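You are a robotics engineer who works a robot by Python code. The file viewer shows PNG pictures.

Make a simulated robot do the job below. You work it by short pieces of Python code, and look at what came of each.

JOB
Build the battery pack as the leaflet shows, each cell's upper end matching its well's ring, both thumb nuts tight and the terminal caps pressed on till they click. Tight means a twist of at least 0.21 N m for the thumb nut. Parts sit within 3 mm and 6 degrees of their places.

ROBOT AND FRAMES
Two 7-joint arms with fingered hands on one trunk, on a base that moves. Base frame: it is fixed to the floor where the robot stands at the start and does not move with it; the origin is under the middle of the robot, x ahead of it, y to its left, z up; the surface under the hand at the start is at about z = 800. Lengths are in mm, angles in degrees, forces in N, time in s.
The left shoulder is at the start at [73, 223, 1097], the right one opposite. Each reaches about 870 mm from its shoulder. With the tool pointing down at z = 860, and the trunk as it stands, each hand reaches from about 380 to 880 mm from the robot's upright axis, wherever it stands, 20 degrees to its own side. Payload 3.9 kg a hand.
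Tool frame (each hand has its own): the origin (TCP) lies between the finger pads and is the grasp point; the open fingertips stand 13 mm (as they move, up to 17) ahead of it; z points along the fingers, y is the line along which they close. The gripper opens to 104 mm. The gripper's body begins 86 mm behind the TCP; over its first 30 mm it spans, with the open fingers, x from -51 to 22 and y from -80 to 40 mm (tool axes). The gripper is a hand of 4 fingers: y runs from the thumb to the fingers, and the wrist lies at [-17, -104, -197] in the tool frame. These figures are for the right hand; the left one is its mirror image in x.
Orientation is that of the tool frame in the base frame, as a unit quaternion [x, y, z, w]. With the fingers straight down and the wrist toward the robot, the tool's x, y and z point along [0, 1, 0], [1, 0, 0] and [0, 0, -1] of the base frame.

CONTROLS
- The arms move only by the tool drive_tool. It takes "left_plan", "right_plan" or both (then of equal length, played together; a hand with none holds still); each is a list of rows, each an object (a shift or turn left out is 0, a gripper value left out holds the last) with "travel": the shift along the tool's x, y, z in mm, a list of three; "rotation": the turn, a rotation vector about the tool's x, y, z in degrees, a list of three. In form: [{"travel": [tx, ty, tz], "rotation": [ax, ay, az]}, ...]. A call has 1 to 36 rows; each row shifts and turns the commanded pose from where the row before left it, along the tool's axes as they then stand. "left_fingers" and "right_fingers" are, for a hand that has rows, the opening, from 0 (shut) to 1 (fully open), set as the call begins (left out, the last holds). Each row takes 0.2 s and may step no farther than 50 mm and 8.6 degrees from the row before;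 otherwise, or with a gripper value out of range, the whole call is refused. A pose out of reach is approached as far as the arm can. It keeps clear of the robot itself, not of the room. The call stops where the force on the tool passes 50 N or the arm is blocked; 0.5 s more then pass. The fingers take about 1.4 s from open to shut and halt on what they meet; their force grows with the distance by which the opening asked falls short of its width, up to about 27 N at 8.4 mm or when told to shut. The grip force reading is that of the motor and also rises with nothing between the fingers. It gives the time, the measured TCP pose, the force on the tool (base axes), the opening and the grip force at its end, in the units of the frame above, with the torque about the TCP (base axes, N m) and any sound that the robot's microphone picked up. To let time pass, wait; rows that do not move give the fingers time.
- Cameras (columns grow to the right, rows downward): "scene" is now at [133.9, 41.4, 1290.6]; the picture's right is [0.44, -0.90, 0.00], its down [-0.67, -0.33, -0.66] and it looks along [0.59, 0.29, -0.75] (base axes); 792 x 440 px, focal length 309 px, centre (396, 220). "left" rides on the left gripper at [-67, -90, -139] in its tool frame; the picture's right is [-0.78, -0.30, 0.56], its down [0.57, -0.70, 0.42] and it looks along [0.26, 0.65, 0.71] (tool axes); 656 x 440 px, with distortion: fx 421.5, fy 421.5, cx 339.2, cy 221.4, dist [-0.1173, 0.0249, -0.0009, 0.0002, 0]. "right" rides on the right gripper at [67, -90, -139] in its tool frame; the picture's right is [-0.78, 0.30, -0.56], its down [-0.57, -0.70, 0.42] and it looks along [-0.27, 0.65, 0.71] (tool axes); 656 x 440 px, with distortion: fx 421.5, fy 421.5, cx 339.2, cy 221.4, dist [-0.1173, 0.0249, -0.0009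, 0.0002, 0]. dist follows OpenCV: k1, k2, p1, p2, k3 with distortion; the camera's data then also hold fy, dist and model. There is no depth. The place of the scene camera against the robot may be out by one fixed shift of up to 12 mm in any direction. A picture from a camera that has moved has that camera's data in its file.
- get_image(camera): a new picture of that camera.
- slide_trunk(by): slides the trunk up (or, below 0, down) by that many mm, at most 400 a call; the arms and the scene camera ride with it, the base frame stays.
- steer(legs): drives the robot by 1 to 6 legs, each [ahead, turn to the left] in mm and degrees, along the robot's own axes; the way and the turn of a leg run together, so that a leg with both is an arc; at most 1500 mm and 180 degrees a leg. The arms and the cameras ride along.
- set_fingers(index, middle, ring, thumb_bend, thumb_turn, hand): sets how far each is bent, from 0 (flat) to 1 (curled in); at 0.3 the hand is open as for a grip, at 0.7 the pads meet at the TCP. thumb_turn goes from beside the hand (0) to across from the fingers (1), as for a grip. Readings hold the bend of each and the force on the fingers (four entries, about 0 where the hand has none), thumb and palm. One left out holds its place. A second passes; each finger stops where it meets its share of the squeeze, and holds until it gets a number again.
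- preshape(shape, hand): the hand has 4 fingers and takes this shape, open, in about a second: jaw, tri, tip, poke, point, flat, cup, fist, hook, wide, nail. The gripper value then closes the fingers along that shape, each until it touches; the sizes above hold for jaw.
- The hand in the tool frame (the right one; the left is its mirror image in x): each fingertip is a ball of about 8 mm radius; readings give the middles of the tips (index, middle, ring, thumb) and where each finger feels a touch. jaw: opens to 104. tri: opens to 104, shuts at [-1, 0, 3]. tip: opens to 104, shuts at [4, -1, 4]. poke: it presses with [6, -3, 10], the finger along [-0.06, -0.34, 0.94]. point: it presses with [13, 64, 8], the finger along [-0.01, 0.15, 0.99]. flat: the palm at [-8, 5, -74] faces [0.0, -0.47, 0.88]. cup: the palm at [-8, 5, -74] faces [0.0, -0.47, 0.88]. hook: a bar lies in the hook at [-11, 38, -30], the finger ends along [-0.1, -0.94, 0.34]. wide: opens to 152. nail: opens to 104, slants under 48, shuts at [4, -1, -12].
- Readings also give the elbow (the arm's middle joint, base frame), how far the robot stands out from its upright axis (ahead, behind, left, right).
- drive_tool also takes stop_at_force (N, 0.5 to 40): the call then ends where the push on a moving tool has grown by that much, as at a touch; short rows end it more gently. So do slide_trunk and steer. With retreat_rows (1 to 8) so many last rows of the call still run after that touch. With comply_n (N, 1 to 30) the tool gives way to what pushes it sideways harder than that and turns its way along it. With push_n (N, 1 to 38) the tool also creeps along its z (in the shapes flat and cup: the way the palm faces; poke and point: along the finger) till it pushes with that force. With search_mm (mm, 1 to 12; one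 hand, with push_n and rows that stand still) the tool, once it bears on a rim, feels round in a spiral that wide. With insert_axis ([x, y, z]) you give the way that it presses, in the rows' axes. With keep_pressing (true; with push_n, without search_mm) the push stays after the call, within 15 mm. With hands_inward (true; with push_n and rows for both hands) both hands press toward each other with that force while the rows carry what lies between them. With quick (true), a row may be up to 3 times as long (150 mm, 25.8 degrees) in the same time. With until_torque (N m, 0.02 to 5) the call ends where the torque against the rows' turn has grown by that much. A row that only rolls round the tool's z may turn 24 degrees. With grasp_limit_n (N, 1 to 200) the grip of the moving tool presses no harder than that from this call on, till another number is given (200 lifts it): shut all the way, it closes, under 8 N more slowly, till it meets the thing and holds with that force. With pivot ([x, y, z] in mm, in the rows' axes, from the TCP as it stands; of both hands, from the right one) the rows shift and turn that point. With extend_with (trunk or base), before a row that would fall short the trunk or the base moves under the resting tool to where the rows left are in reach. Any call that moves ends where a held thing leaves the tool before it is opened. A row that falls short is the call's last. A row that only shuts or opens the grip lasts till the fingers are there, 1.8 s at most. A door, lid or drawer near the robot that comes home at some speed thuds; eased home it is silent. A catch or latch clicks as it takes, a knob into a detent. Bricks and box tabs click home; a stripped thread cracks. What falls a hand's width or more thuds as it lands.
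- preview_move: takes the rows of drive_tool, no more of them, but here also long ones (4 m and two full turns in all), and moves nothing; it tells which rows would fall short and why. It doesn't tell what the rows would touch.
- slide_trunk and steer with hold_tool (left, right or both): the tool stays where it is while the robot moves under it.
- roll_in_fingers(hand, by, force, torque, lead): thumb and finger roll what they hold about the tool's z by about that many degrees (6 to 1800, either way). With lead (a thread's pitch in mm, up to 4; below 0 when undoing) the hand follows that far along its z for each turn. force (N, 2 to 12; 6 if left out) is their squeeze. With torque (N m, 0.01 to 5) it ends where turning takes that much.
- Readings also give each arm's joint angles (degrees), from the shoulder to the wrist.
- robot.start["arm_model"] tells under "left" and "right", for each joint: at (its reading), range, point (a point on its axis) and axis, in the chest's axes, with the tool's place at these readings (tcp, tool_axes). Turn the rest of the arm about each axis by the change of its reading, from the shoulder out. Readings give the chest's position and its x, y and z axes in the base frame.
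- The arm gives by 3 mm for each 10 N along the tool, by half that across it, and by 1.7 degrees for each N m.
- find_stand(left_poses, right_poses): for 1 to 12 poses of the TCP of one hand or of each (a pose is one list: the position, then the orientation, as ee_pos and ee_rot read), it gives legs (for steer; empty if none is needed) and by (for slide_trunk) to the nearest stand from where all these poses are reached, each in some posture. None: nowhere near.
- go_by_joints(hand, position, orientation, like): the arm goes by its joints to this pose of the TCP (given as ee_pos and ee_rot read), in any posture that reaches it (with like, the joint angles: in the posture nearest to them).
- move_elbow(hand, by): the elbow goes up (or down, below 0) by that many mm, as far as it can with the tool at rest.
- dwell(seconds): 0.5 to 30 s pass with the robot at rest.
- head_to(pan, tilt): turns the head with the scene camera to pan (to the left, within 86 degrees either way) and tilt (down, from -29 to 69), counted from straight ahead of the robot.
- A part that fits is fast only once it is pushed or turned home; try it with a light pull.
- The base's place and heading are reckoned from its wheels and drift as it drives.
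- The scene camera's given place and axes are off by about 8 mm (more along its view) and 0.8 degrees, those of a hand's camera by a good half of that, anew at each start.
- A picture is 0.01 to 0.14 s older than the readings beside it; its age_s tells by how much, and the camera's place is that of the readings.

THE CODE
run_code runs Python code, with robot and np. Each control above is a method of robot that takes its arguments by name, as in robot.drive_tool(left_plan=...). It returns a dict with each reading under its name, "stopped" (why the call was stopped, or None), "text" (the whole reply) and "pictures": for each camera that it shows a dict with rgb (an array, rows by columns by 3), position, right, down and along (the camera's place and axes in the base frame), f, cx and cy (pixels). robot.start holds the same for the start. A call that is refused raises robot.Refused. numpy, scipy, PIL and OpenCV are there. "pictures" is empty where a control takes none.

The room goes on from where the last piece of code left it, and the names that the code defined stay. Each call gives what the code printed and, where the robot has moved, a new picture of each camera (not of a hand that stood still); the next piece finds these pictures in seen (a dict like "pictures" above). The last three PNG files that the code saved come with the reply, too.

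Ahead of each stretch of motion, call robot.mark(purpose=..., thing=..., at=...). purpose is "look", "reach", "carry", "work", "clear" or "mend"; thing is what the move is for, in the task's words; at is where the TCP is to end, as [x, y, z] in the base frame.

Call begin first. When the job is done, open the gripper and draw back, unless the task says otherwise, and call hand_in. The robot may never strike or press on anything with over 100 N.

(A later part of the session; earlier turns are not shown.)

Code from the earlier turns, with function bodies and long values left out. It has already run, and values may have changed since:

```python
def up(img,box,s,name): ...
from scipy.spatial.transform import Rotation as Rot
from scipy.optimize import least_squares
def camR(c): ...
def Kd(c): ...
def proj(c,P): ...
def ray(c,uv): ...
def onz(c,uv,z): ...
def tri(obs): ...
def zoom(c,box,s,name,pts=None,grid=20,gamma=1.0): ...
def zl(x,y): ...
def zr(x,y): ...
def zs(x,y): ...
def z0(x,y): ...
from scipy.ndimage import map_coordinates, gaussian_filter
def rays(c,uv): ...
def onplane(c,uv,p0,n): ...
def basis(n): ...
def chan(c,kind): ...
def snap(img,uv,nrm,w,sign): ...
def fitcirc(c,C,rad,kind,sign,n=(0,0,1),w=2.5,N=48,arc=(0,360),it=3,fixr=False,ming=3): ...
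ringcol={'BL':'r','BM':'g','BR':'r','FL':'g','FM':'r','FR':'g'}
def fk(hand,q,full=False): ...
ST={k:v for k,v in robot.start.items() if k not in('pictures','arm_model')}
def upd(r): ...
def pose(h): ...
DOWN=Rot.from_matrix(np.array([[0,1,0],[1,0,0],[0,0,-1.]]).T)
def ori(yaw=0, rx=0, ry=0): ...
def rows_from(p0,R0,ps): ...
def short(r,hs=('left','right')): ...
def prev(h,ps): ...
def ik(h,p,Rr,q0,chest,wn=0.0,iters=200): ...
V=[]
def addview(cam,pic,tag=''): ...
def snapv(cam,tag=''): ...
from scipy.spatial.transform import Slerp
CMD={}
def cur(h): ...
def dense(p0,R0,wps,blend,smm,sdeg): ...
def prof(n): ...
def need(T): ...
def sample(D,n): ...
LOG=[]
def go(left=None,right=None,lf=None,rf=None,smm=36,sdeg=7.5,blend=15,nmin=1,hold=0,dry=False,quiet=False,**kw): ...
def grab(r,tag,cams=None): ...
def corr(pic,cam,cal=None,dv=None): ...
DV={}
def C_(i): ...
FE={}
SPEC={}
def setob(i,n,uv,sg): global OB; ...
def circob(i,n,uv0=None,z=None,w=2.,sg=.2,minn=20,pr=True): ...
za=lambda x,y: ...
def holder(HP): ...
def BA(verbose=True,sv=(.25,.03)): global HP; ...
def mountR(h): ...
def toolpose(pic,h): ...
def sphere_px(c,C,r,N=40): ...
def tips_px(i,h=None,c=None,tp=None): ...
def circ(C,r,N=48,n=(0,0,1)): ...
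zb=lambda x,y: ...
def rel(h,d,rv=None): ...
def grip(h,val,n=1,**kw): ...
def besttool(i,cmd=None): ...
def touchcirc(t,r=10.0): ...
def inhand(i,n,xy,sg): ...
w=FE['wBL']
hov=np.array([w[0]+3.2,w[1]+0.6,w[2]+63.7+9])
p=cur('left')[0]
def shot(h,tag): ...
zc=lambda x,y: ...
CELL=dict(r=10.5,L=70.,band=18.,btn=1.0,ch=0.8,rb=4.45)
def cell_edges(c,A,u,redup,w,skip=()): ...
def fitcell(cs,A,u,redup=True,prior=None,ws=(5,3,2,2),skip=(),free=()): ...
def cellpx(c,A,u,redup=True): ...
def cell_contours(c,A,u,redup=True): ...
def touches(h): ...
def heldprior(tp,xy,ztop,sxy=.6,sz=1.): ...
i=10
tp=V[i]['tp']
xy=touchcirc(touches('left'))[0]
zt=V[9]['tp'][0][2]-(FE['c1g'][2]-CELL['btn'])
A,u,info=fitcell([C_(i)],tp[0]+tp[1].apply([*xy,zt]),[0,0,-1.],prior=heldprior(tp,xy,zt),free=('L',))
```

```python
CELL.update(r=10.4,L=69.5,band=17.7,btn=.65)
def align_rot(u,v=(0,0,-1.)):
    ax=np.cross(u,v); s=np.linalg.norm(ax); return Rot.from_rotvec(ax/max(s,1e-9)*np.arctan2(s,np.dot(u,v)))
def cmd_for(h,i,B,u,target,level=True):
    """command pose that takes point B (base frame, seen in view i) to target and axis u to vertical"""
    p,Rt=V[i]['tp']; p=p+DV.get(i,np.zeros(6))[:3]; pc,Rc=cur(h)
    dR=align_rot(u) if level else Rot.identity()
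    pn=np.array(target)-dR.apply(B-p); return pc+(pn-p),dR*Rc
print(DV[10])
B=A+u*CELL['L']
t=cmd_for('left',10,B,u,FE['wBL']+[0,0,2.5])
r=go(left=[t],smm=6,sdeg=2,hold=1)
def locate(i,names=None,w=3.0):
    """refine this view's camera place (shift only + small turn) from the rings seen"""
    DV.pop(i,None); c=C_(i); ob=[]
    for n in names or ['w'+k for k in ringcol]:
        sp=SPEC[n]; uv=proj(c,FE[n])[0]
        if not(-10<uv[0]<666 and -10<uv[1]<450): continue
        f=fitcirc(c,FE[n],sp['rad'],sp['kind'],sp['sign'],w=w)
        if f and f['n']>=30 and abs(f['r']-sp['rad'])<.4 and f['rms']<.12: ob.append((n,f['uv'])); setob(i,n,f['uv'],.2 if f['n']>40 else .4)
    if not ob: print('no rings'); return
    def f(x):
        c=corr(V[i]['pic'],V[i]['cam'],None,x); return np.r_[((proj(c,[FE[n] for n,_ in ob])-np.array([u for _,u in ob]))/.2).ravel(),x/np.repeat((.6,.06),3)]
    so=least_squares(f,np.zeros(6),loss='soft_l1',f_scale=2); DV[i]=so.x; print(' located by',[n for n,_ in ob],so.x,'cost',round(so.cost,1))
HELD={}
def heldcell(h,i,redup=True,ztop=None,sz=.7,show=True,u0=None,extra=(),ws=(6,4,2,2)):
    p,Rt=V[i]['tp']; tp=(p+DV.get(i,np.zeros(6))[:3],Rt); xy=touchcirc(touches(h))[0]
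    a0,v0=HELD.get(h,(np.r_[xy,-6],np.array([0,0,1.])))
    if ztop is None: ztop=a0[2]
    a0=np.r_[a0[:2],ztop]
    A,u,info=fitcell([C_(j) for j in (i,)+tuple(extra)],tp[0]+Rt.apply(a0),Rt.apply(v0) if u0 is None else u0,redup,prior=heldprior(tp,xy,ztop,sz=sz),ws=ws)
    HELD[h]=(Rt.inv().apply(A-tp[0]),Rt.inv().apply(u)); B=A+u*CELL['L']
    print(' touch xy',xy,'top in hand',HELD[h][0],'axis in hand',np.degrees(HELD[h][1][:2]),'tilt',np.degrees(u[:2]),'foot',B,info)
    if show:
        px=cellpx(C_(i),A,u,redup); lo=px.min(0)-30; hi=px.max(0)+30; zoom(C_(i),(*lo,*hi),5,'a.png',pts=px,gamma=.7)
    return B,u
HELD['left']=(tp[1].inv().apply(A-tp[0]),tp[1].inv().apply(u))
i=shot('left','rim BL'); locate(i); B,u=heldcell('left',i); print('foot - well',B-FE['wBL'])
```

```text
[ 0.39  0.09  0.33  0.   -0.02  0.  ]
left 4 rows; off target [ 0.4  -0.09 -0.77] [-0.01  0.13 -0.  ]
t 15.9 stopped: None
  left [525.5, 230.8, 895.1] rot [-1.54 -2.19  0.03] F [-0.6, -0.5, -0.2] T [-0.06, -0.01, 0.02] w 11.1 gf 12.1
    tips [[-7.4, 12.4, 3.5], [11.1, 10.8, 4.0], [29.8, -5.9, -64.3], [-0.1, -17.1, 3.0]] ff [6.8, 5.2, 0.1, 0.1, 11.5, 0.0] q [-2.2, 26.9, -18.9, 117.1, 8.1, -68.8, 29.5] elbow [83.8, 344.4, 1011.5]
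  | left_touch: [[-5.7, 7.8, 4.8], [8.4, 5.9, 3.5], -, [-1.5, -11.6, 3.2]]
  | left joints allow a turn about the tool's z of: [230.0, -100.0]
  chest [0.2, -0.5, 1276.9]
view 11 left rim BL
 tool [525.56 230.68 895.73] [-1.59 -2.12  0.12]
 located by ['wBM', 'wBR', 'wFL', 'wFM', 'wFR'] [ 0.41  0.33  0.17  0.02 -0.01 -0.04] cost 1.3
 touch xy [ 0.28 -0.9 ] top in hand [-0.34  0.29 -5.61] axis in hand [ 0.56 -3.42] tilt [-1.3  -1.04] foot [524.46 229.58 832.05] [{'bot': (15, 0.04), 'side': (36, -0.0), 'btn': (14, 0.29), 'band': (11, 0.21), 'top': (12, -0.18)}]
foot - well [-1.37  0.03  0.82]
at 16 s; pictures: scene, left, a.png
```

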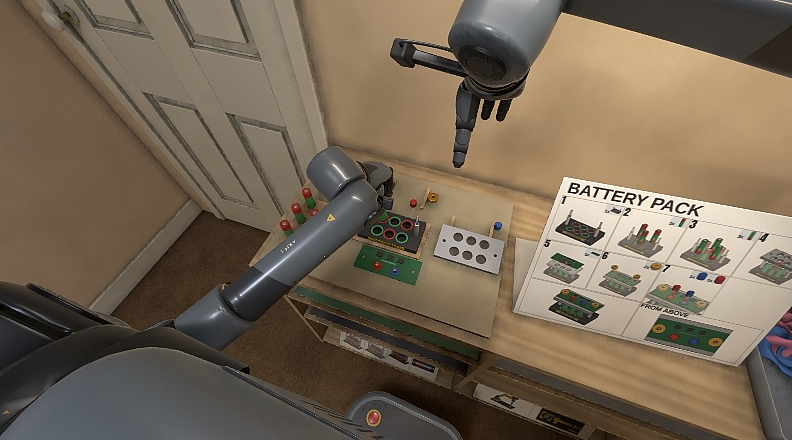

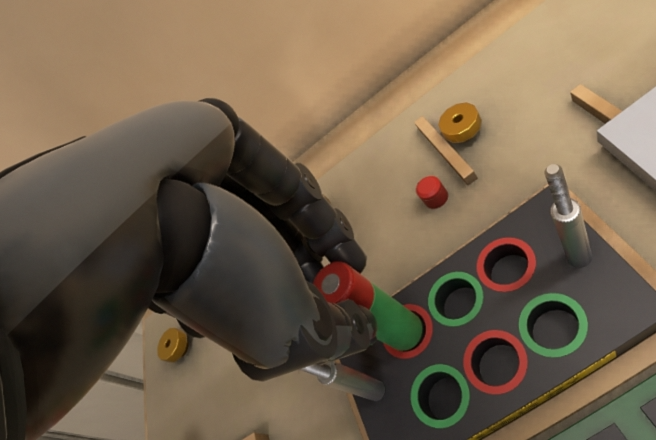

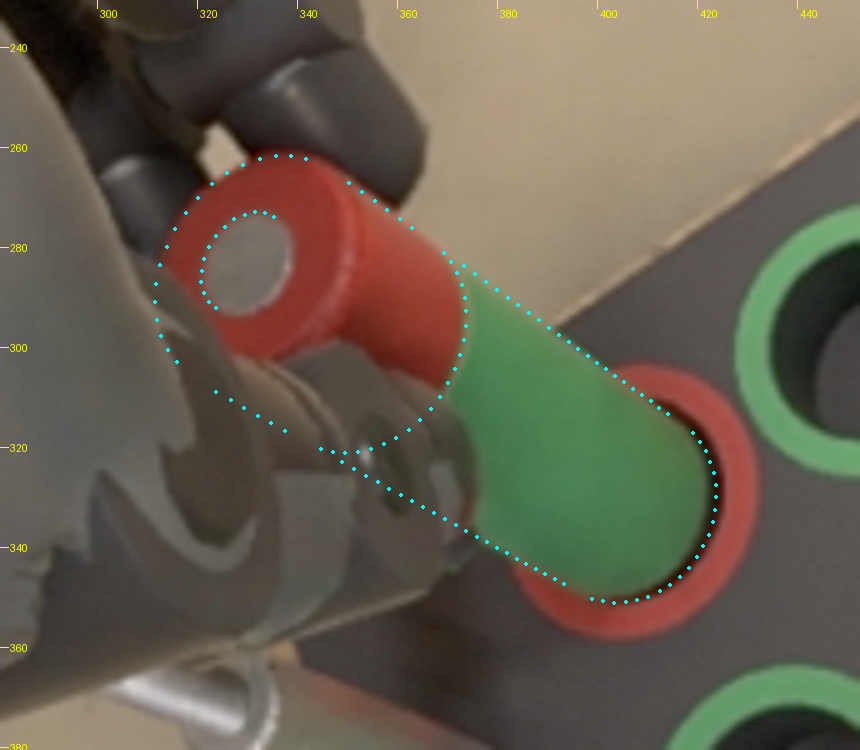

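```python
def cell_edges(c,A,u,redup,w,skip=()):
    ct=cell_contours(c,A,u,redup)
    P=np.array([x[1] for x in ct]); uv=proj(c,P); tg=proj(c,P+np.array([x[2] for x in ct])*.1)-uv
    nr=np.c_[tg[:,1],-tg[:,0]]; nr/=np.linalg.norm(nr,axis=1)[:,None]
    nr*=np.sign(((uv-proj(c,[x[3] for x in ct]))*nr).sum(1))[:,None]
    a=c['rgb'].astype(float); rg=a[...,0]-a[...,1]; red=(a[...,0]-a[...,1])/(a[...,0]+a[...,1]+15)
    col=np.array([x[4] for x in ct]); kd=np.array([x[0] for x in ct]); isr=col=='r'
    full=(kd=='band')|(kd=='btn')
    er,sr,okr=snap(np.maximum(rg,0),uv,nr,w,-1); eg,sg_,okg=snap(np.minimum(rg,0),uv,nr,w,1)
    er2,sr2,okr2=snap(rg,uv,nr,w,-1); eg2,sg2,okg2=snap(rg,uv,nr,w,1)
    er[full],sr[full],okr[full],eg[full],sg_[full],okg[full]=er2[full],sr2[full],okr2[full],eg2[full],sg2[full],okg2[full]
    e=np.where(isr[:,None],er,eg); s=np.where(isr,sr,sg_); ok=np.where(isr,okr,okg)&(s>2.)
    ins=map_coordinates(red,(e-nr*2.5)[:,::-1].T,order=1,mode='nearest'); outs=map_coordinates(red,(e+nr*2.5)[:,::-1].T,order=1,mode='nearest')
    ok&=np.where(isr,ins>.28,np.where(col=='g',ins<-.09,(abs(ins)<.2)&(outs>.25)))
    ok&=np.array([x[0] not in skip for x in ct])
    return e,nr,ok,[x[0] for x in ct]
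HELD['left']=(np.array([-0.57,0.18,-6.34]),np.radians([1.5,-2.3,57.2]))
B0,u0=heldcell('left',10,show=False,ztop=-6); h10=HELD['left']
p,Rt=V[11]['tp']; p=p+DV[11][:3]; Bp=p+Rt.apply(h10[0]+h10[1]*CELL['L']); print('from earlier in-hand',Bp-FE['wBL'])
B,u=heldcell('left',11,ws=(2,2,2),ztop=-6); print('foot - well',B-FE['wBL'])
```

```text
touch xy [ 0.28 -0.9 ] top in hand [-0.44  0.12 -5.58] axis in hand [ 1.51 -2.35] tilt [-2.42  1.6 ] foot [528.12 230.97 841.54] [{'bot': (22, -0.02), 'side': (35, 0.09), 'btn': (14, 0.16), 'band': (11, 0.07), 'top': (12, -0.14)}]
from earlier in-hand [-0.24  1.09  0.75]
 touch xy [ 0.28 -0.9 ] top in hand [-0.36  0.33 -5.36] axis in hand [ 1.37 -2.26] tilt [-0.15 -0.23] foot [525.91 230.53 831.77] [{'bot': (22, -0.04), 'side': (36, 0.46), 'btn': (14, 0.11), 'band': (11, 0.02), 'top': (12, -0.15)}]
foot - well [0.07 0.98 0.55]
at 16 s; pictures: a.png
```

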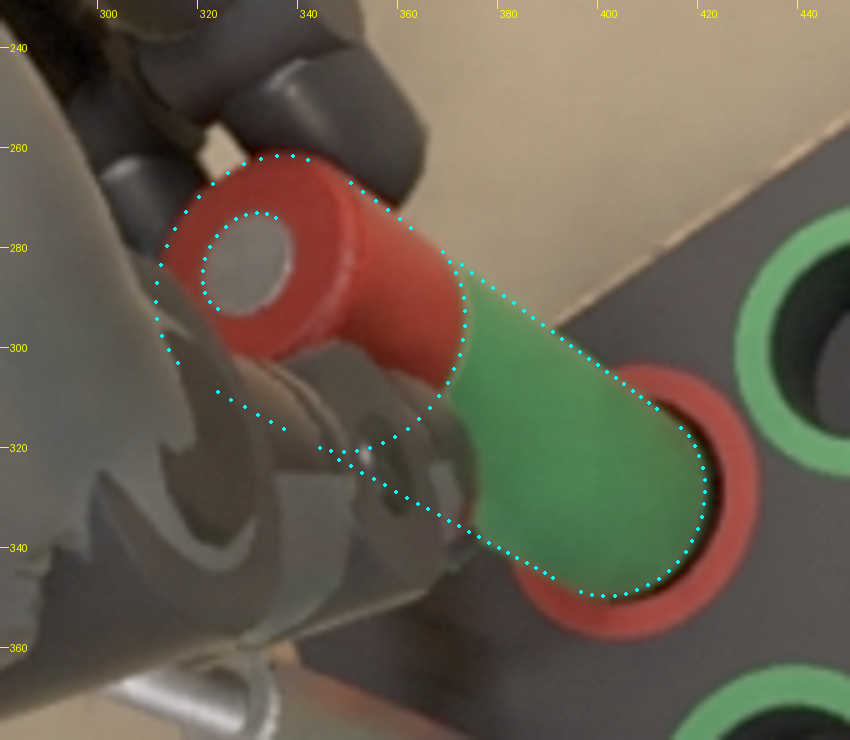

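```python
def steps(h,ds,**kw):
    p,Rr=cur(h); ps=[]
    for d in ds: p=p+np.array(d,float); ps.append((p,Rr))
    r=upd(robot.drive_tool(**{h+'_plan':rows_from(*cur(h),ps)},**kw)); LOG.append(r)
    print('off target',pose(h)[0]-p)
    CMD[h]=ps[-1] if (r['stopped'] is None and 'push_n' not in kw and 'comply_n' not in kw) else None
    short(r,[h]); return r
r=steps('left',[[0,-.9,0],[0,0,-1.5],[0,0,-2],[0,0,-2.5],[0,0,-2.5],[0,0,-2],[0,0,-1.5],[0,0,-1],[0,0,-1]],stop_at_force=3)
i=shot('left','in BL'); locate(i)
p,Rt=V[i]['tp']; p=p+DV[i][:3]; print('foot',p+Rt.apply(h10[0]+h10[1]*CELL['L'])-FE['wBL'])
```

```text
off target [0.5  0.31 0.13]
t 18.0 stopped: None
  left [525.6, 230.3, 882.0] rot [-1.54 -2.19  0.03] F [-0.1, 0.3, -1.1] T [-0.02, -0.01, 0.01] w 10.7 gf 11.9
    tips [[-7.9, 11.7, 4.1], [11.1, 10.8, 4.0], [29.7, -5.2, -64.6], [-0.4, -17.3, 3.5]] ff [6.9, 4.8, 0.1, 0.0, 10.7, 0.1] q [-2.8, 26.4, -19.5, 115.3, 7.2, -66.5, 29.6] elbow [81.2, 343.8, 1013.1]
  | left_touch: [[-5.2, 8.1, 3.7], [8.7, 4.4, 4.0], -, [-0.8, -11.8, 2.8]]
  | left joints allow a turn about the tool's z of: [230.0, -90.0]
  chest [0.2, -0.6, 1276.9]
view 12 left in BL
 tool [525.5  230.2  882.12] [-1.48 -2.09  0.11]
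 located by ['wBM', 'wBR', 'wFL', 'wFM', 'wFR'] [ 0.32  0.04  0.06  0.   -0.01 -0.03] cost 0.7
foot [ -0.42   0.44 -12.96]
at 18 s; pictures: scene, left
```

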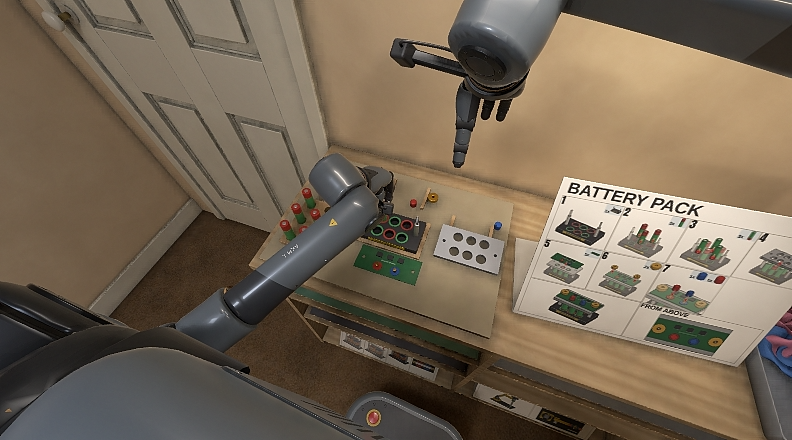

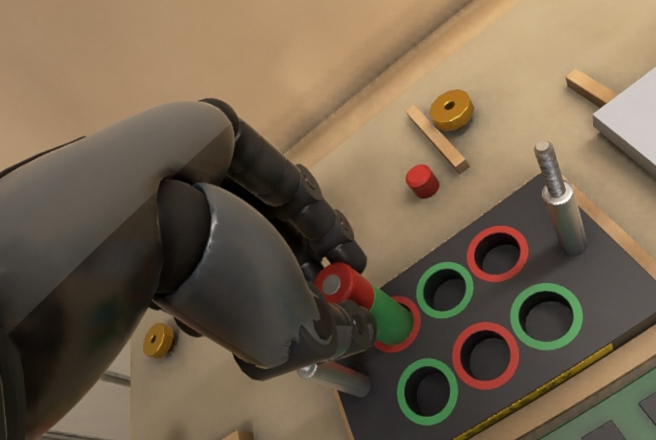

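```python
p=cur('left')[0]
robot.mark(purpose="clear",thing="first cell",at=[float(p[0]),float(p[1]),930.])
r=grip('left',0.33)
g=FE['c4']+[1.0,-0.3,-6.8]
robot.mark(purpose="reach",thing="second cell",at=[float(x) for x in g])
r=go(left=[(p+[0,0,55],cur('left')[1]),(g+[0,0,60],ori()),(g,ori())],blend=16,smm=34,hold=1)
i=shot('left','at c4')
c=C_(i)
f=circob(i,'c4',w=4); print(FE['c4'], 'in hand',V[i]['tp'][1].inv().apply(f['C']-V[i]['tp'][0]))
```

```text
t 19.5 stopped: None
  left [525.5, 230.3, 882.2] rot [-1.54 -2.19  0.03] F [-0.4, 0.2, 0.0] T [0.01, -0.01, -0.03] w 32.6 gf 0.1
    tips [[-9.2, 24.8, 4.1], [10.7, 25.2, 4.8], [29.8, -7.4, -54.5], [0.7, -26.3, 2.7]] ff [0.0, 0.0, 0.0, 0.0, 0.0, 0.0] q [-2.8, 26.4, -19.5, 115.3, 7.2, -66.6, 29.6] elbow [81.2, 343.8, 1013.1]
  | left joints allow a turn about the tool's z of: [230.0, -90.0]
  chest [0.1, -0.6, 1276.9]
left 11 rows; off target [ 1.9  -2.06 -2.51] [0.08 0.08 0.16]
t 22.1 stopped: None
  left [499.7, 415.2, 872.5] rot [0.08 0.08 0.16] F [0.4, 0.2, 0.2] T [-0.04, -0.03, 0.0] w 32.6 gf 0.0
    tips [[-9.2, 24.8, 4.1], [10.7, 25.2, 4.8], [29.8, -7.4, -54.5], [0.7, -26.3, 2.7]] ff [0.0, 0.1, 0.1, 0.1, 0.0, 0.1] q [-10.3, 36.6, 2.0, 109.9, 31.7, -60.6, 8.5] elbow [46.3, 394.7, 1043.7]
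  | left joints allow a turn about the tool's z of: [190.0, -200.0]
  chest [-0.2, -0.5, 1276.9]
view 13 left at c4
 tool [499.14 415.76 873.68] [ 0.1  -0.01  0.19]
   13 c4 [496.87 417.53 881.81] r 4.54 n 48 rms 0.1
[496.8  417.56 881.81] in hand [ 1.78 -2.27 -8.13]
at 22 s; pictures: scene, left
```

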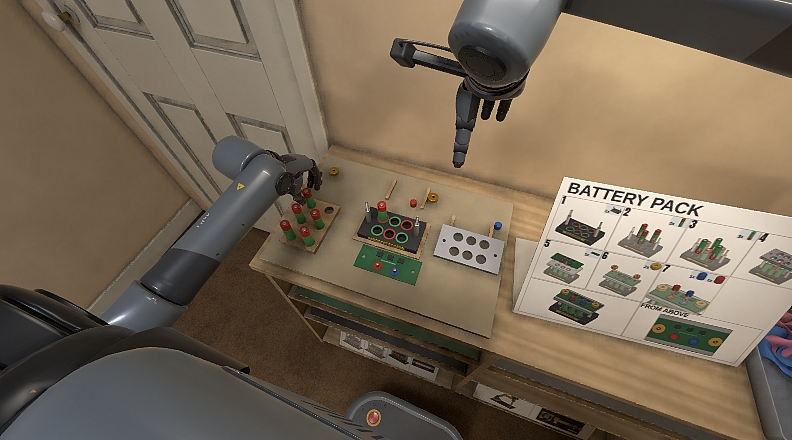

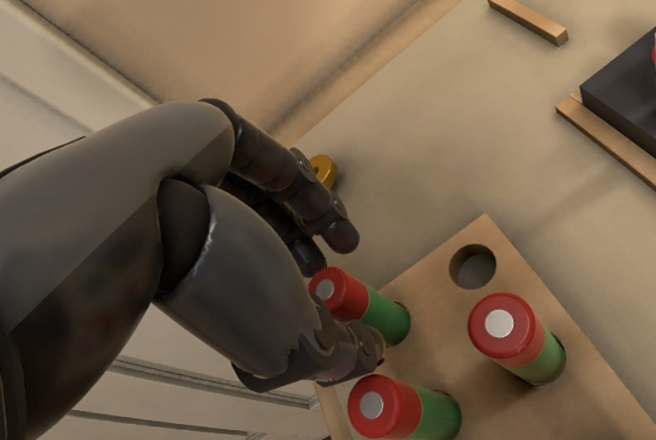

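```python
r=steps('left',[[-1.3,1.5,1.0],[0,0,0],[0,0,0],[0,0,0],[0,0,0]],left_fingers=0.0,grasp_limit_n=12)
i=shot('left','grip c4'); 
def loc_cells(i,names):
    for n in names: SPEC[n]['rad']=4.45
    locate(i,names)
loc_cells(i,['c2','c5'])
print('top above tcp',FE['c4'][2]-CELL['btn']-V[i]['tp'][0][2]-DV.get(i,np.zeros(6))[2])
HELD['left']=(np.array([0,-1,-6.]),np.array([0,0,1.]))
```

```text
off target [ 0.9  -1.06 -1.71]
t 23.6 stopped: None
  left [497.4, 417.7, 874.3] rot [ 0.16 -0.    0.16] F [-0.2, -1.5, -0.2] T [0.03, 0.03, -0.02] w 11.4 gf 8.3
    tips [[-7.9, 13.4, 5.5], [11.1, 11.2, 3.7], [29.6, -6.9, -55.5], [0.3, -17.6, 3.5]] ff [5.0, 2.6, 0.0, 0.0, 7.2, 0.0] q [-10.6, 36.8, 2.4, 110.3, 32.1, -60.8, 8.4] elbow [45.7, 396.8, 1045.8]
  | left_touch: [[-4.6, 7.7, 3.8], [6.7, 6.9, 3.6], -, [-0.4, -12.1, 3.1]]
  | left joints allow a turn about the tool's z of: [190.0, -200.0]
  chest [0.1, -0.6, 1276.9]
view 14 left grip c4
 tool [497.23 417.77 875.14] [0.11 0.02 0.3 ]
 located by ['c2', 'c5'] [ 0.58  0.05  0.7   0.01 -0.02 -0.02] cost 1.3
top above tcp 5.328826522407308
at 24 s; pictures: scene, left
```

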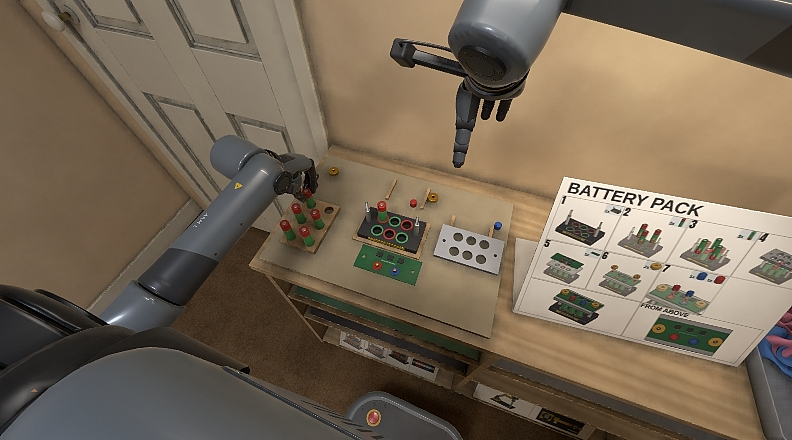

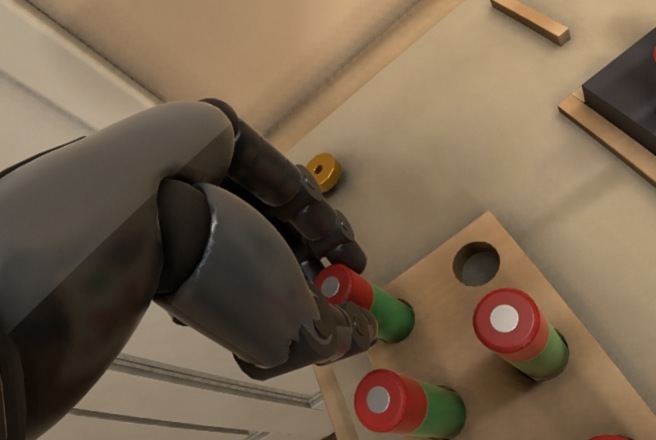

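```python
def rebase(h,i):
    p,Rt=V[i]['tp']; d=DV.get(i,np.zeros(6)); CMD[h]=(p+d[:3],Rot.from_rotvec(np.radians(d[3:]))*Rt)
def footpose(h,target,Rr):
    a,v=HELD[h]; return (np.array(target)-Rr.apply(a+v*CELL['L']),Rr)
rebase('left',14); HELD['left']=(np.array([0,-1,-5.4]),np.array([0,0,1.]))
hov=footpose('left',FE['wBR']+[0,0,9],ori())
robot.mark(purpose="carry",thing="red-up cell to the far right red well",at=[float(hov[0][0]),float(hov[0][1]),882.])
p=cur('left')[0]
r=go(left=[(p+[0,0,50],ori()),([525,340,975],ori()),(hov[0]+[2,3,72],ori()),hov],blend=18,smm=34,hold=1)
i=shot('left','hover BR'); locate(i); B,u=heldcell('left',i); print('foot - well',B-FE['wBR'])
```

```text
left 13 rows; off target [-0.37 -0.01  0.47] [-0.24 -0.08 -0.32]
t 26.8 stopped: None
  left [529.5, 167.6, 904.8] rot [-0.24 -0.08 -0.32] F [0.3, -0.5, -0.1] T [0.02, -0.01, -0.02] w 9.6 gf 11.8
    tips [[-7.9, 12.3, 5.3], [10.1, 9.9, 3.6], [29.8, -2.9, -63.9], [0.3, -17.6, 3.5]] ff [6.9, 5.3, 0.0, 0.0, 11.5, 0.1] q [5.4, 27.1, -29.4, 115.8, 4.2, -75.5, 39.1] elbow [124.8, 338.9, 1015.9]
  | left_touch: [[-5.0, 7.1, 4.6], [7.7, 6.1, 4.6], -, [-0.1, -12.1, 3.2]]
  | left joints allow a turn about the tool's z of: [170.0, -50.0]
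  chest [0.2, -0.5, 1276.9]
view 15 left hover BR
 tool [529.41 167.94 904.3 ] [-0.25  0.02 -0.18]
 located by ['wBM', 'wFM', 'wFR'] [-0.15 -0.02 -0.38 -0.01  0.02 -0.01] cost 0.7
 touch xy [ 0.71 -1.55] top in hand [ 0.25 -0.68 -4.82] axis in hand [ 1.34 -1.28] tilt [-1.3   1.09] foot [527.01 169.52 839.28] [{'bot': (22, -0.03), 'side': (34, 0.42), 'btn': (12, 0.11), 'band': (11, 0.11), 'top': (12, -0.06)}]
foot - well [-1.86  1.91  8.05]
at 27 s; pictures: scene, left, a.png
```

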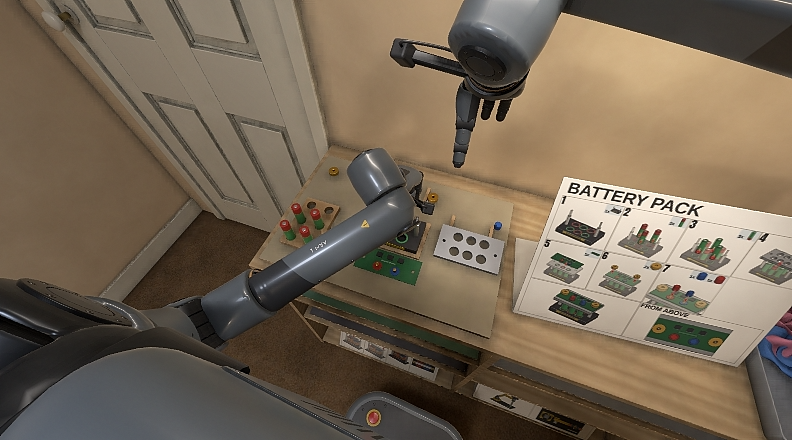

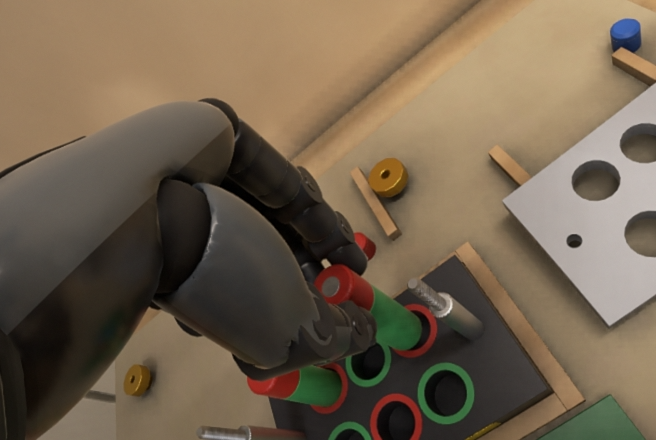

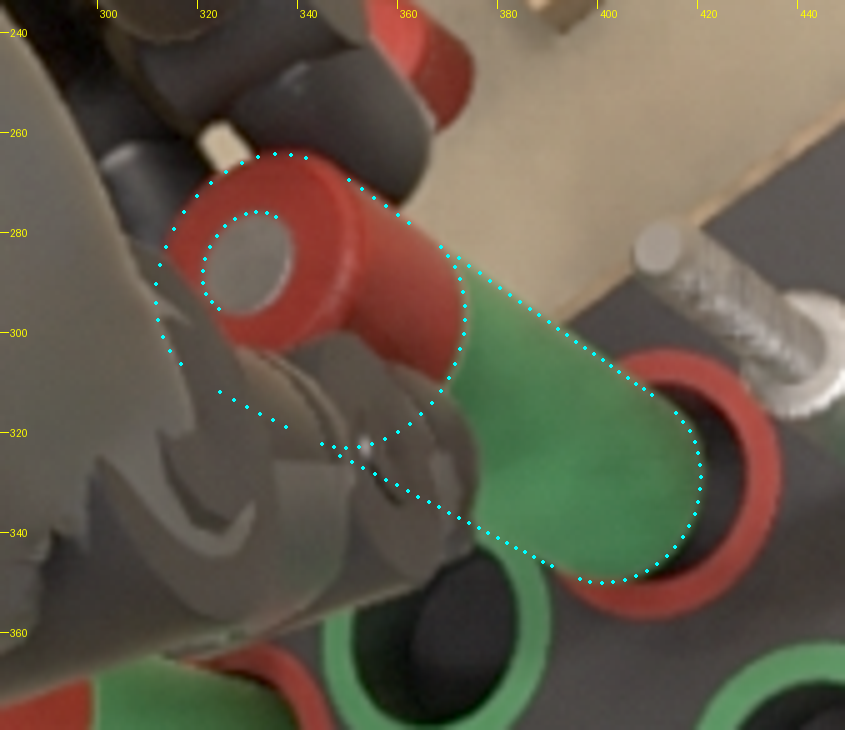

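```python
def insert(h,i,B,u,well,depth=13.5,top=2.5,stop=3,level=True):
    t=cmd_for(h,i,B,u,np.array(well)+[0,0,top],level); p0,R0=cur(h)
    n=max(2,int(np.ceil(max(np.linalg.norm(t[0]-p0)/4.5,np.degrees((R0.inv()*t[1]).magnitude())/2))))
    sl=Slerp([0,1],Rot.concatenate([R0,t[1]])); ps=[(p0+(t[0]-p0)*k/n,sl(k/n)) for k in range(1,n+1)]
    z=0
    for d in [1,1.5,1.5,2,2.5,2.5,2.5,2,1.5,1,1,1]:
        z=min(z+d,depth+top); ps.append((t[0]-[0,0,z],t[1]))
        if z>=depth+top: break
    r=upd(robot.drive_tool(**{h+'_plan':rows_from(p0,R0,ps)},stop_at_force=stop)); LOG.append(r)
    print('off target',pose(h)[0]-ps[-1][0]); CMD[h]=ps[-1] if r['stopped'] is None else None; short(r,[h]); return r
r=insert('left',i,B,u,FE['wBR'])
i=shot('left','in BR'); locate(i); h0=HELD['left']; B,u=heldcell('left',i,ws=(2,2),show=False) ; print('foot - well',B-FE['wBR'])
```

```text
off target [-1.87 -0.54 12.77]
t 28.7 stopped: stopped in row 7 (left hand): the force on the tool changed by as much as was asked; the commanded pose now lies on the row's line, as far along as the tool got
  left [528.4, 166.4, 895.6] rot [-1.21 -1.38 -0.15] F [0.0, -0.4, -0.3] T [0.05, -0.01, 0.0] w 9.6 gf 11.6
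    tips [[-7.9, 12.3, 5.3], [10.1, 9.9, 3.6], [29.8, -2.9, -63.9], [0.3, -17.6, 3.5]] ff [8.2, 5.6, 0.0, 0.0, 12.6, 0.1] q [3.8, 26.9, -29.6, 115.2, 3.0, -72.2, 39.6] elbow [116.4, 340.4, 1016.3]
  | left_touch: [[-5.3, 6.4, 3.8], [8.2, 5.4, 3.9], -, [-0.1, -11.6, 2.8]]
  | left joints allow a turn about the tool's z of: [170.0, -50.0]
  | stopped in row 7 (left hand): the force on the tool changed by as much as was asked; the commanded pose now lies on the row's line, as far along as the tool got
  chest [0.1, -0.6, 1276.9]
view 16 left in BR
 tool [528.83 167.   895.91] [-1.14 -1.26 -0.09]
 located by ['wBM', 'wFM', 'wFR'] [-0.05 -0.49 -0.63 -0.03  0.02 -0.04] cost 2.4
 touch xy [ 0.9  -1.54] top in hand [ 0.32 -0.13 -4.48] axis in hand [ 1.37 -1.54] tilt [-0.28  0.23] foot [528.22 167.2  830.25] [{'bot': (22, 0.06), 'side': (36, 0.49), 'btn': (12, 0.03), 'band': (11, 0.02), 'top': (12, -0.16)}]
foot - well [-0.66 -0.41 -0.98]
at 29 s; pictures: scene, left
```

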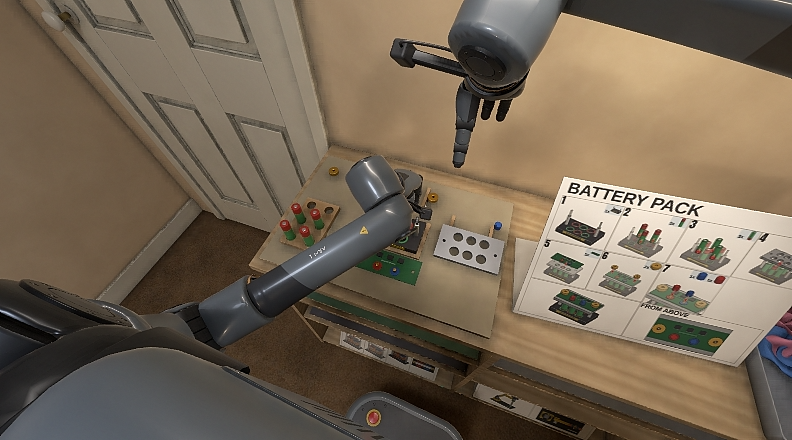

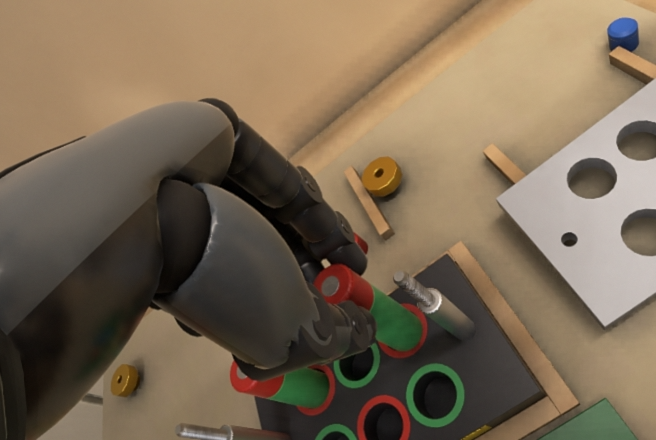

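```python
rebase('left',16)
r=steps('left',[[1.1,.7,.6],[0,0,0],[0,0,-1],[0,0,-1.5],[0,0,-2],[0,0,-2.5],[0,0,-2.5],[0,0,-2],[0,0,-1.5],[0,0,-1]],stop_at_force=3)
i=shot('left','in BR'); locate(i)
def footnow(h,i):
    p,Rt=V[i]['tp']; p=p+DV.get(i,np.zeros(6))[:3]; a,v=HELD[h]; return p+Rt.apply(a+v*CELL['L'])
print(footnow('left',i)-FE['wBR'])
```

```text
off target [0.72 1.79 0.42]
t 31.0 stopped: None
  left [530.6, 169.0, 882.3] rot [-1.21 -1.38 -0.15] F [0.2, 0.1, -1.1] T [0.0, 0.0, 0.0] w 9.5 gf 12.1
    tips [[-7.9, 12.3, 5.3], [10.1, 9.9, 3.6], [29.8, -2.9, -63.9], [0.3, -17.6, 3.5]] ff [8.1, 5.5, 0.0, 0.0, 12.5, 0.1] q [3.4, 26.7, -29.8, 113.3, 2.5, -70.0, 39.7] elbow [112.0, 340.0, 1015.6]
  | left_touch: [[-4.9, 6.4, 3.3], [8.5, 6.0, 4.8], -, [0.0, -12.0, 2.8]]
  | left joints allow a turn about the tool's z of: [170.0, -90.0]
  chest [0.2, -0.5, 1276.9]
view 17 left in BR
 tool [530.66 167.63 882.52] [-1.05 -1.23 -0.1 ]
 located by ['wBR', 'wFM', 'wFR'] [ 0.12  0.48 -0.37  0.02  0.02 -0.03] cost 4.2
[  1.31   1.29 -14.11]
at 31 s; pictures: scene, left
```

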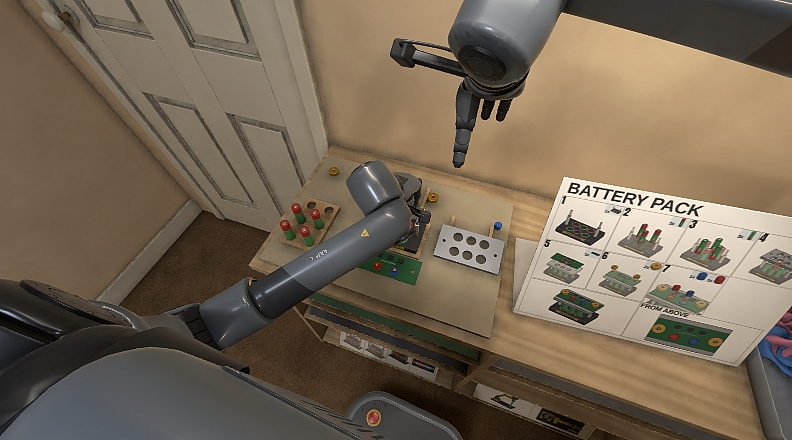

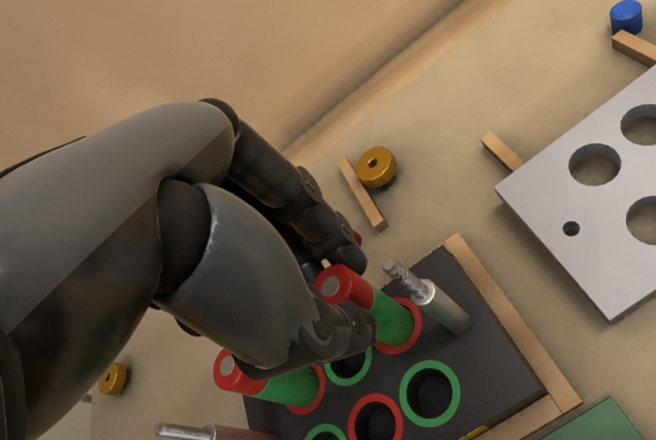

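```python
rebase('left',17)
def fetch(n,label,lift=55,nxt=None):
    p=cur('left')[0]
    robot.mark(purpose="clear",thing="cell in its well",at=[float(p[0]),float(p[1]),float(p[2]+lift)])
    r=grip('left',0.33)
    g=FE[n]+[0.6,-0.3,-6.5]
    robot.mark(purpose="reach",thing=label,at=[float(x) for x in g])
    r=go(left=[(p+[0,0,lift],cur('left')[1]),(g+[0,0,60],ori()),(g,ori())],blend=16,smm=34,hold=1)
    return look_cell(n)
def look_cell(n):
    i=shot('left','at '+n); SPEC[n]['rad']=4.45
    f=fitcirc(C_(i),FE[n],4.45,'b',-1,w=4); a=V[i]['tp'][1].inv().apply(f['C']-V[i]['tp'][0]); print(n,'in hand',a,f['r'],f['n']); return i,a
i,a=fetch('c2','third cell')
```

```text
t 32.4 stopped: None
  left [530.8, 169.0, 882.2] rot [-1.21 -1.38 -0.15] F [0.4, -0.2, 0.4] T [0.01, 0.01, -0.01] w 35.6 gf 0.2
    tips [[-8.8, 25.3, 3.6], [10.9, 24.2, 2.9], [30.3, -7.0, -55.0], [0.1, -26.2, 2.9]] ff [0.0, 0.1, 0.1, 0.0, 0.1, 0.0] q [3.4, 26.8, -29.8, 113.2, 2.5, -70.0, 39.7] elbow [112.0, 340.0, 1015.6]
  | left joints allow a turn about the tool's z of: [170.0, -90.0]
  chest [0.1, -0.6, 1276.9]
left 12 rows; off target [-0.39  0.07 -0.68] [-0.4  -0.08 -0.4 ]
t 35.2 stopped: None
  left [449.5, 364.8, 874.6] rot [-0.4  -0.08 -0.4 ] F [0.1, 1.2, 0.9] T [0.0, -0.02, -0.01] w 35.5 gf 0.0
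    tips [[-8.8, 25.3, 3.6], [10.9, 24.2, 2.9], [30.4, -7.3, -54.4], [0.1, -26.2, 2.9]] ff [0.0, 0.0, 0.0, 0.0, 0.0, 0.1] q [-20.5, 38.4, -2.8, 122.3, 25.4, -58.9, 17.7] elbow [-2.3, 398.2, 1055.0]
  | left joints allow a turn about the tool's z of: [220.0, -120.0]
  chest [-0.1, -0.4, 1276.9]
view 18 left at c2
 tool [449.55 364.57 874.75] [-0.23  0.03 -0.3 ]
c2 in hand [ 0.49 -0.2  -7.02] 4.557158958709239 48
at 35 s; pictures: scene, left
```

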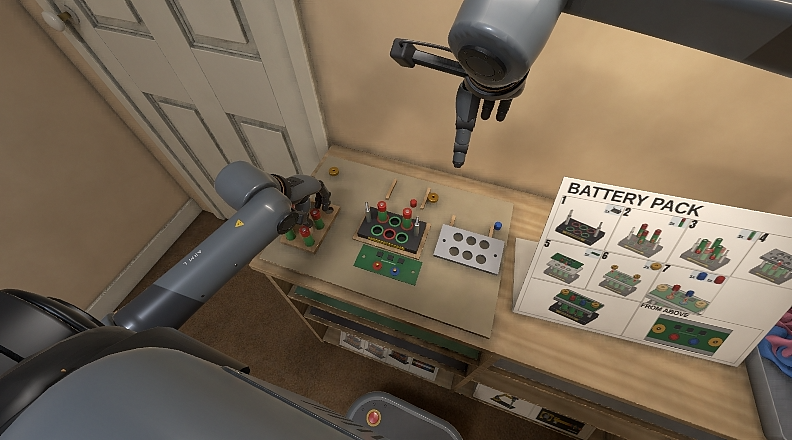

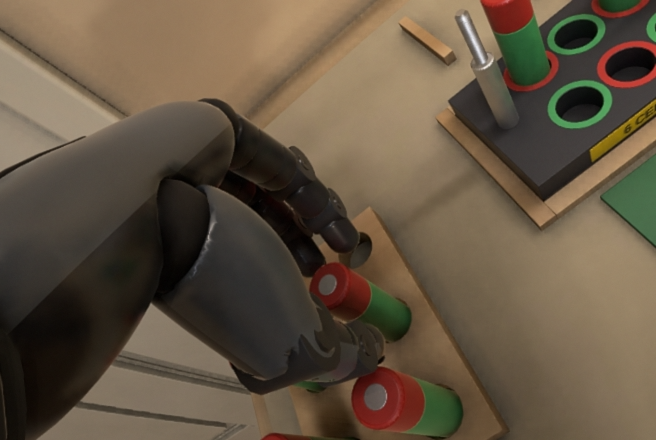

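```python
locate(i,['c3','wFL','wFM','wBM']); rebase('left',i)
r=grip('left',0,grasp_limit_n=12)
zt=-(FE['c2'][2]-CELL['btn']-cur('left')[0][2]); print(zt)
HELD['left']=(np.array([0.3,-.5,zt]),np.radians([1.3,-1.5,57.2]))
hov=footpose('left',FE['wFM']+[0,0,7],ori(rx=-1.3,ry=-1.5))
robot.mark(purpose="carry",thing="red-up cell to the near middle red well",at=[float(hov[0][0]),float(hov[0][1]),882.])
p=cur('left')[0]
r=go(left=[(p+[0,0,48],ori()),([462,260,935],ori()),(hov[0]+[-1,1,28],hov[1]),hov],blend=14,smm=32,hold=1)
i=shot('left','hover FM'); locate(i); B,u=heldcell('left',i); print('foot - well',B-FE['wFM'])
```

```text
located by ['c3', 'wFL', 'wFM', 'wBM'] [-0.04  0.05  0.18  0.01  0.01 -0.03] cost 0.4
t 36.7 stopped: None
  left [450.0, 363.3, 875.1] rot [-0.4  -0.08 -0.4 ] F [0.2, -0.8, 0.3] T [0.0, -0.03, -0.01] w 10.8 gf 8.1
    tips [[-7.6, 12.4, 4.6], [10.2, 14.5, 3.8], [30.4, -7.0, -54.8], [-0.3, -17.2, 2.1]] ff [5.1, 1.7, 0.1, 0.0, 6.1, 0.1] q [-20.7, 38.3, -2.8, 122.4, 25.3, -58.9, 17.8] elbow [-4.8, 397.4, 1056.7]
  | left_touch: [[-5.7, 8.1, 5.3], [8.2, 7.7, 3.6], -, [1.6, -10.5, 3.3]]
  | left joints allow a turn about the tool's z of: [220.0, -120.0]
  chest [0.1, -0.6, 1276.9]
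-6.191303531079825
left 10 rows; off target [-1.55 -0.27 -2.38] [ 0.01 -0.12 -0.14]
t 39.3 stopped: None
  left [488.4, 196.0, 899.1] rot [-1.29 -1.62 -0.14] F [-0.1, 0.9, -0.8] T [0.04, 0.01, -0.03] w 9.9 gf 12.3
    tips [[-7.6, 12.4, 4.6], [11.4, 13.4, 2.7], [29.7, -5.1, -64.3], [0.7, -15.0, 2.7]] ff [8.4, 4.6, 0.1, 0.0, 11.7, 0.0] q [-5.7, 29.3, -25.5, 123.7, 3.1, -71.2, 36.7] elbow [68.1, 354.0, 1015.4]
  | left_touch: [[-5.5, 7.3, 3.5], [8.2, 7.9, 3.0], -, [2.2, -11.8, 3.2]]
  | left joints allow a turn about the tool's z of: [210.0, -80.0]
  chest [0.3, -0.8, 1276.9]
view 19 left hover FM
 tool [488.68 196.41 899.86] [-1.3  -1.49 -0.01]
 located by ['wBM', 'wFL', 'wFR'] [-0.54  0.38 -0.78  0.    0.03  0.01] cost 1.8
 touch xy [ 1.71 -0.66] top in hand [ 1.88 -0.18 -6.22] axis in hand [2.25 0.03] tilt [1.51 0.95] foot [489.64 199.96 835.78] [{'bot': (22, 0.01), 'side': (28, -0.11), 'btn': (8, 0.15), 'band': (10, 0.27), 'top': (10, 0.01)}]
foot - well [0.36 3.25 4.56]
at 39 s; pictures: scene, left, a.png
```

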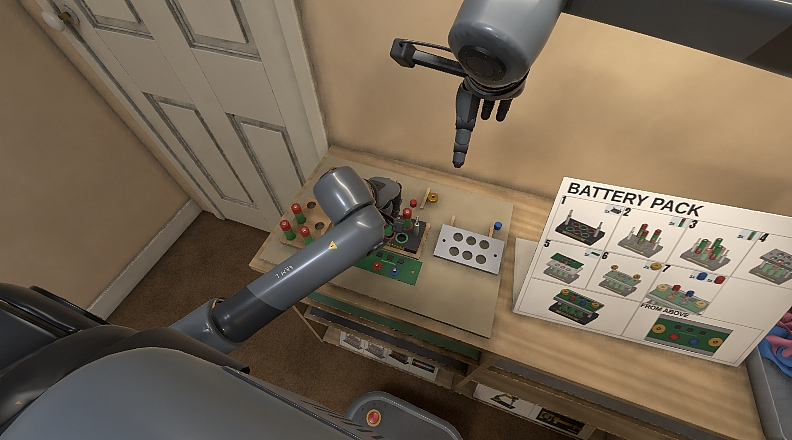

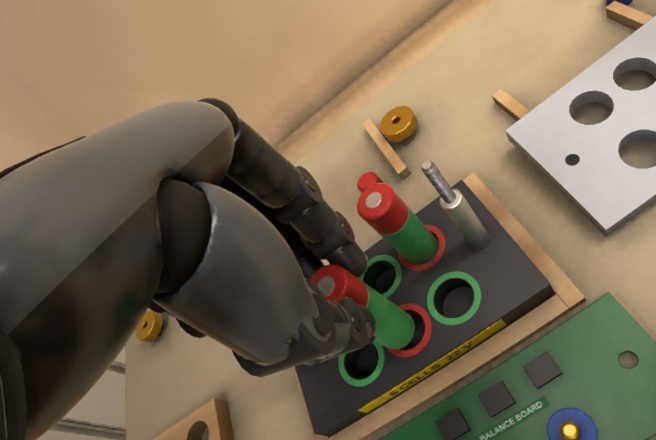

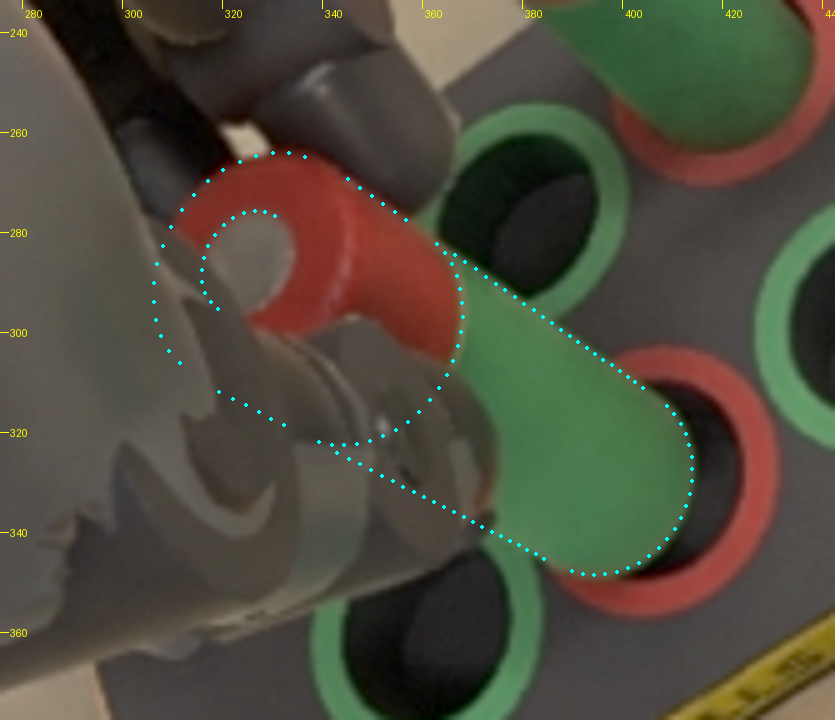

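```python
def torim(h,i,B,u,well,top=2.2,redup=True):
    t=cmd_for(h,i,B,u,np.array(well)+[0,0,top])
    r=go(**{h:[t]},smm=6,sdeg=2,hold=1,quiet=True)
    i=shot(h,'rim'); locate(i); B=footnow(h,i); print('foot - well (rigid)',B-well)
    return i,B
def sink(h,off,depth=13.5,stop=3):
    ds=[[-off[0],-off[1],0],[0,0,0]] if np.hypot(off[0],off[1])>.35 else []
    z=0;T=depth+off[2]
    for d in [1.5,1.5,1.5,2,2.5,2.5,2.5,2,1.5,1,1,1,1]:
        d=min(d,T-z); z+=d; ds.append([0,0,-d])
        if z>=T-1e-6: break
    return steps(h,ds,stop_at_force=stop)
i,B=torim('left',i,B,u,FE['wFM'])
off=B-FE['wFM']
if np.hypot(*off[:2])<2.5:
    r=sink('left',off); i=shot('left','in FM'); locate(i); print(footnow('left',i)-FE['wFM'])
```

```text
left 3 rows; off target [-0.16  1.63 -1.99] [0.23 0.07 0.15]
view 20 left rim
 tool [490.91 195.24 898.16] [-1.97  0.13  0.37]
 located by ['wBR', 'wFL', 'wFR'] [-0.25  0.06 -1.16  0.    0.04 -0.03] cost 4.0
foot - well (rigid) [1.07 1.02 2.43]
off target [ 1.3   1.65 11.14]
t 42.5 stopped: stopped in row 7 (left hand): the force on the tool changed by as much as was asked; the commanded pose now lies on the row's line, as far along as the tool got
  left [491.5, 194.7, 894.4] rot [-2.19  0.25  0.16] F [0.0, 0.4, -0.6] T [0.0, 0.02, -0.04] w 9.0 gf 11.8
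    tips [[-7.6, 12.4, 4.6], [10.7, 12.8, 3.8], [29.9, -4.3, -65.3], [0.0, -16.4, 2.7]] ff [8.9, 4.0, 0.0, 0.0, 11.1, 0.0] q [-4.2, 29.4, -25.6, 122.3, 5.0, -72.2, 37.2] elbow [74.6, 353.1, 1018.6]
  | left_touch: [[-4.1, 7.1, 4.7], [8.2, 7.6, 4.0], -, [1.0, -10.5, 2.8]]
  | left joints allow a turn about the tool's z of: [220.0, -90.0]
  | stopped in row 7 (left hand): the force on the tool changed by as much as was asked; the commanded pose now lies on the row's line, as far along as the tool got
  chest [0.1, -0.6, 1277.4]
view 21 left in FM
 tool [490.68 194.57 895.1 ] [-2.1   0.16  0.31]
 located by ['wBR', 'wFL', 'wFR'] [-0.16  0.11 -0.65  0.01  0.03 -0.02] cost 2.9
[ 0.88  0.25 -0.12]
at 42 s; pictures: scene, left
```

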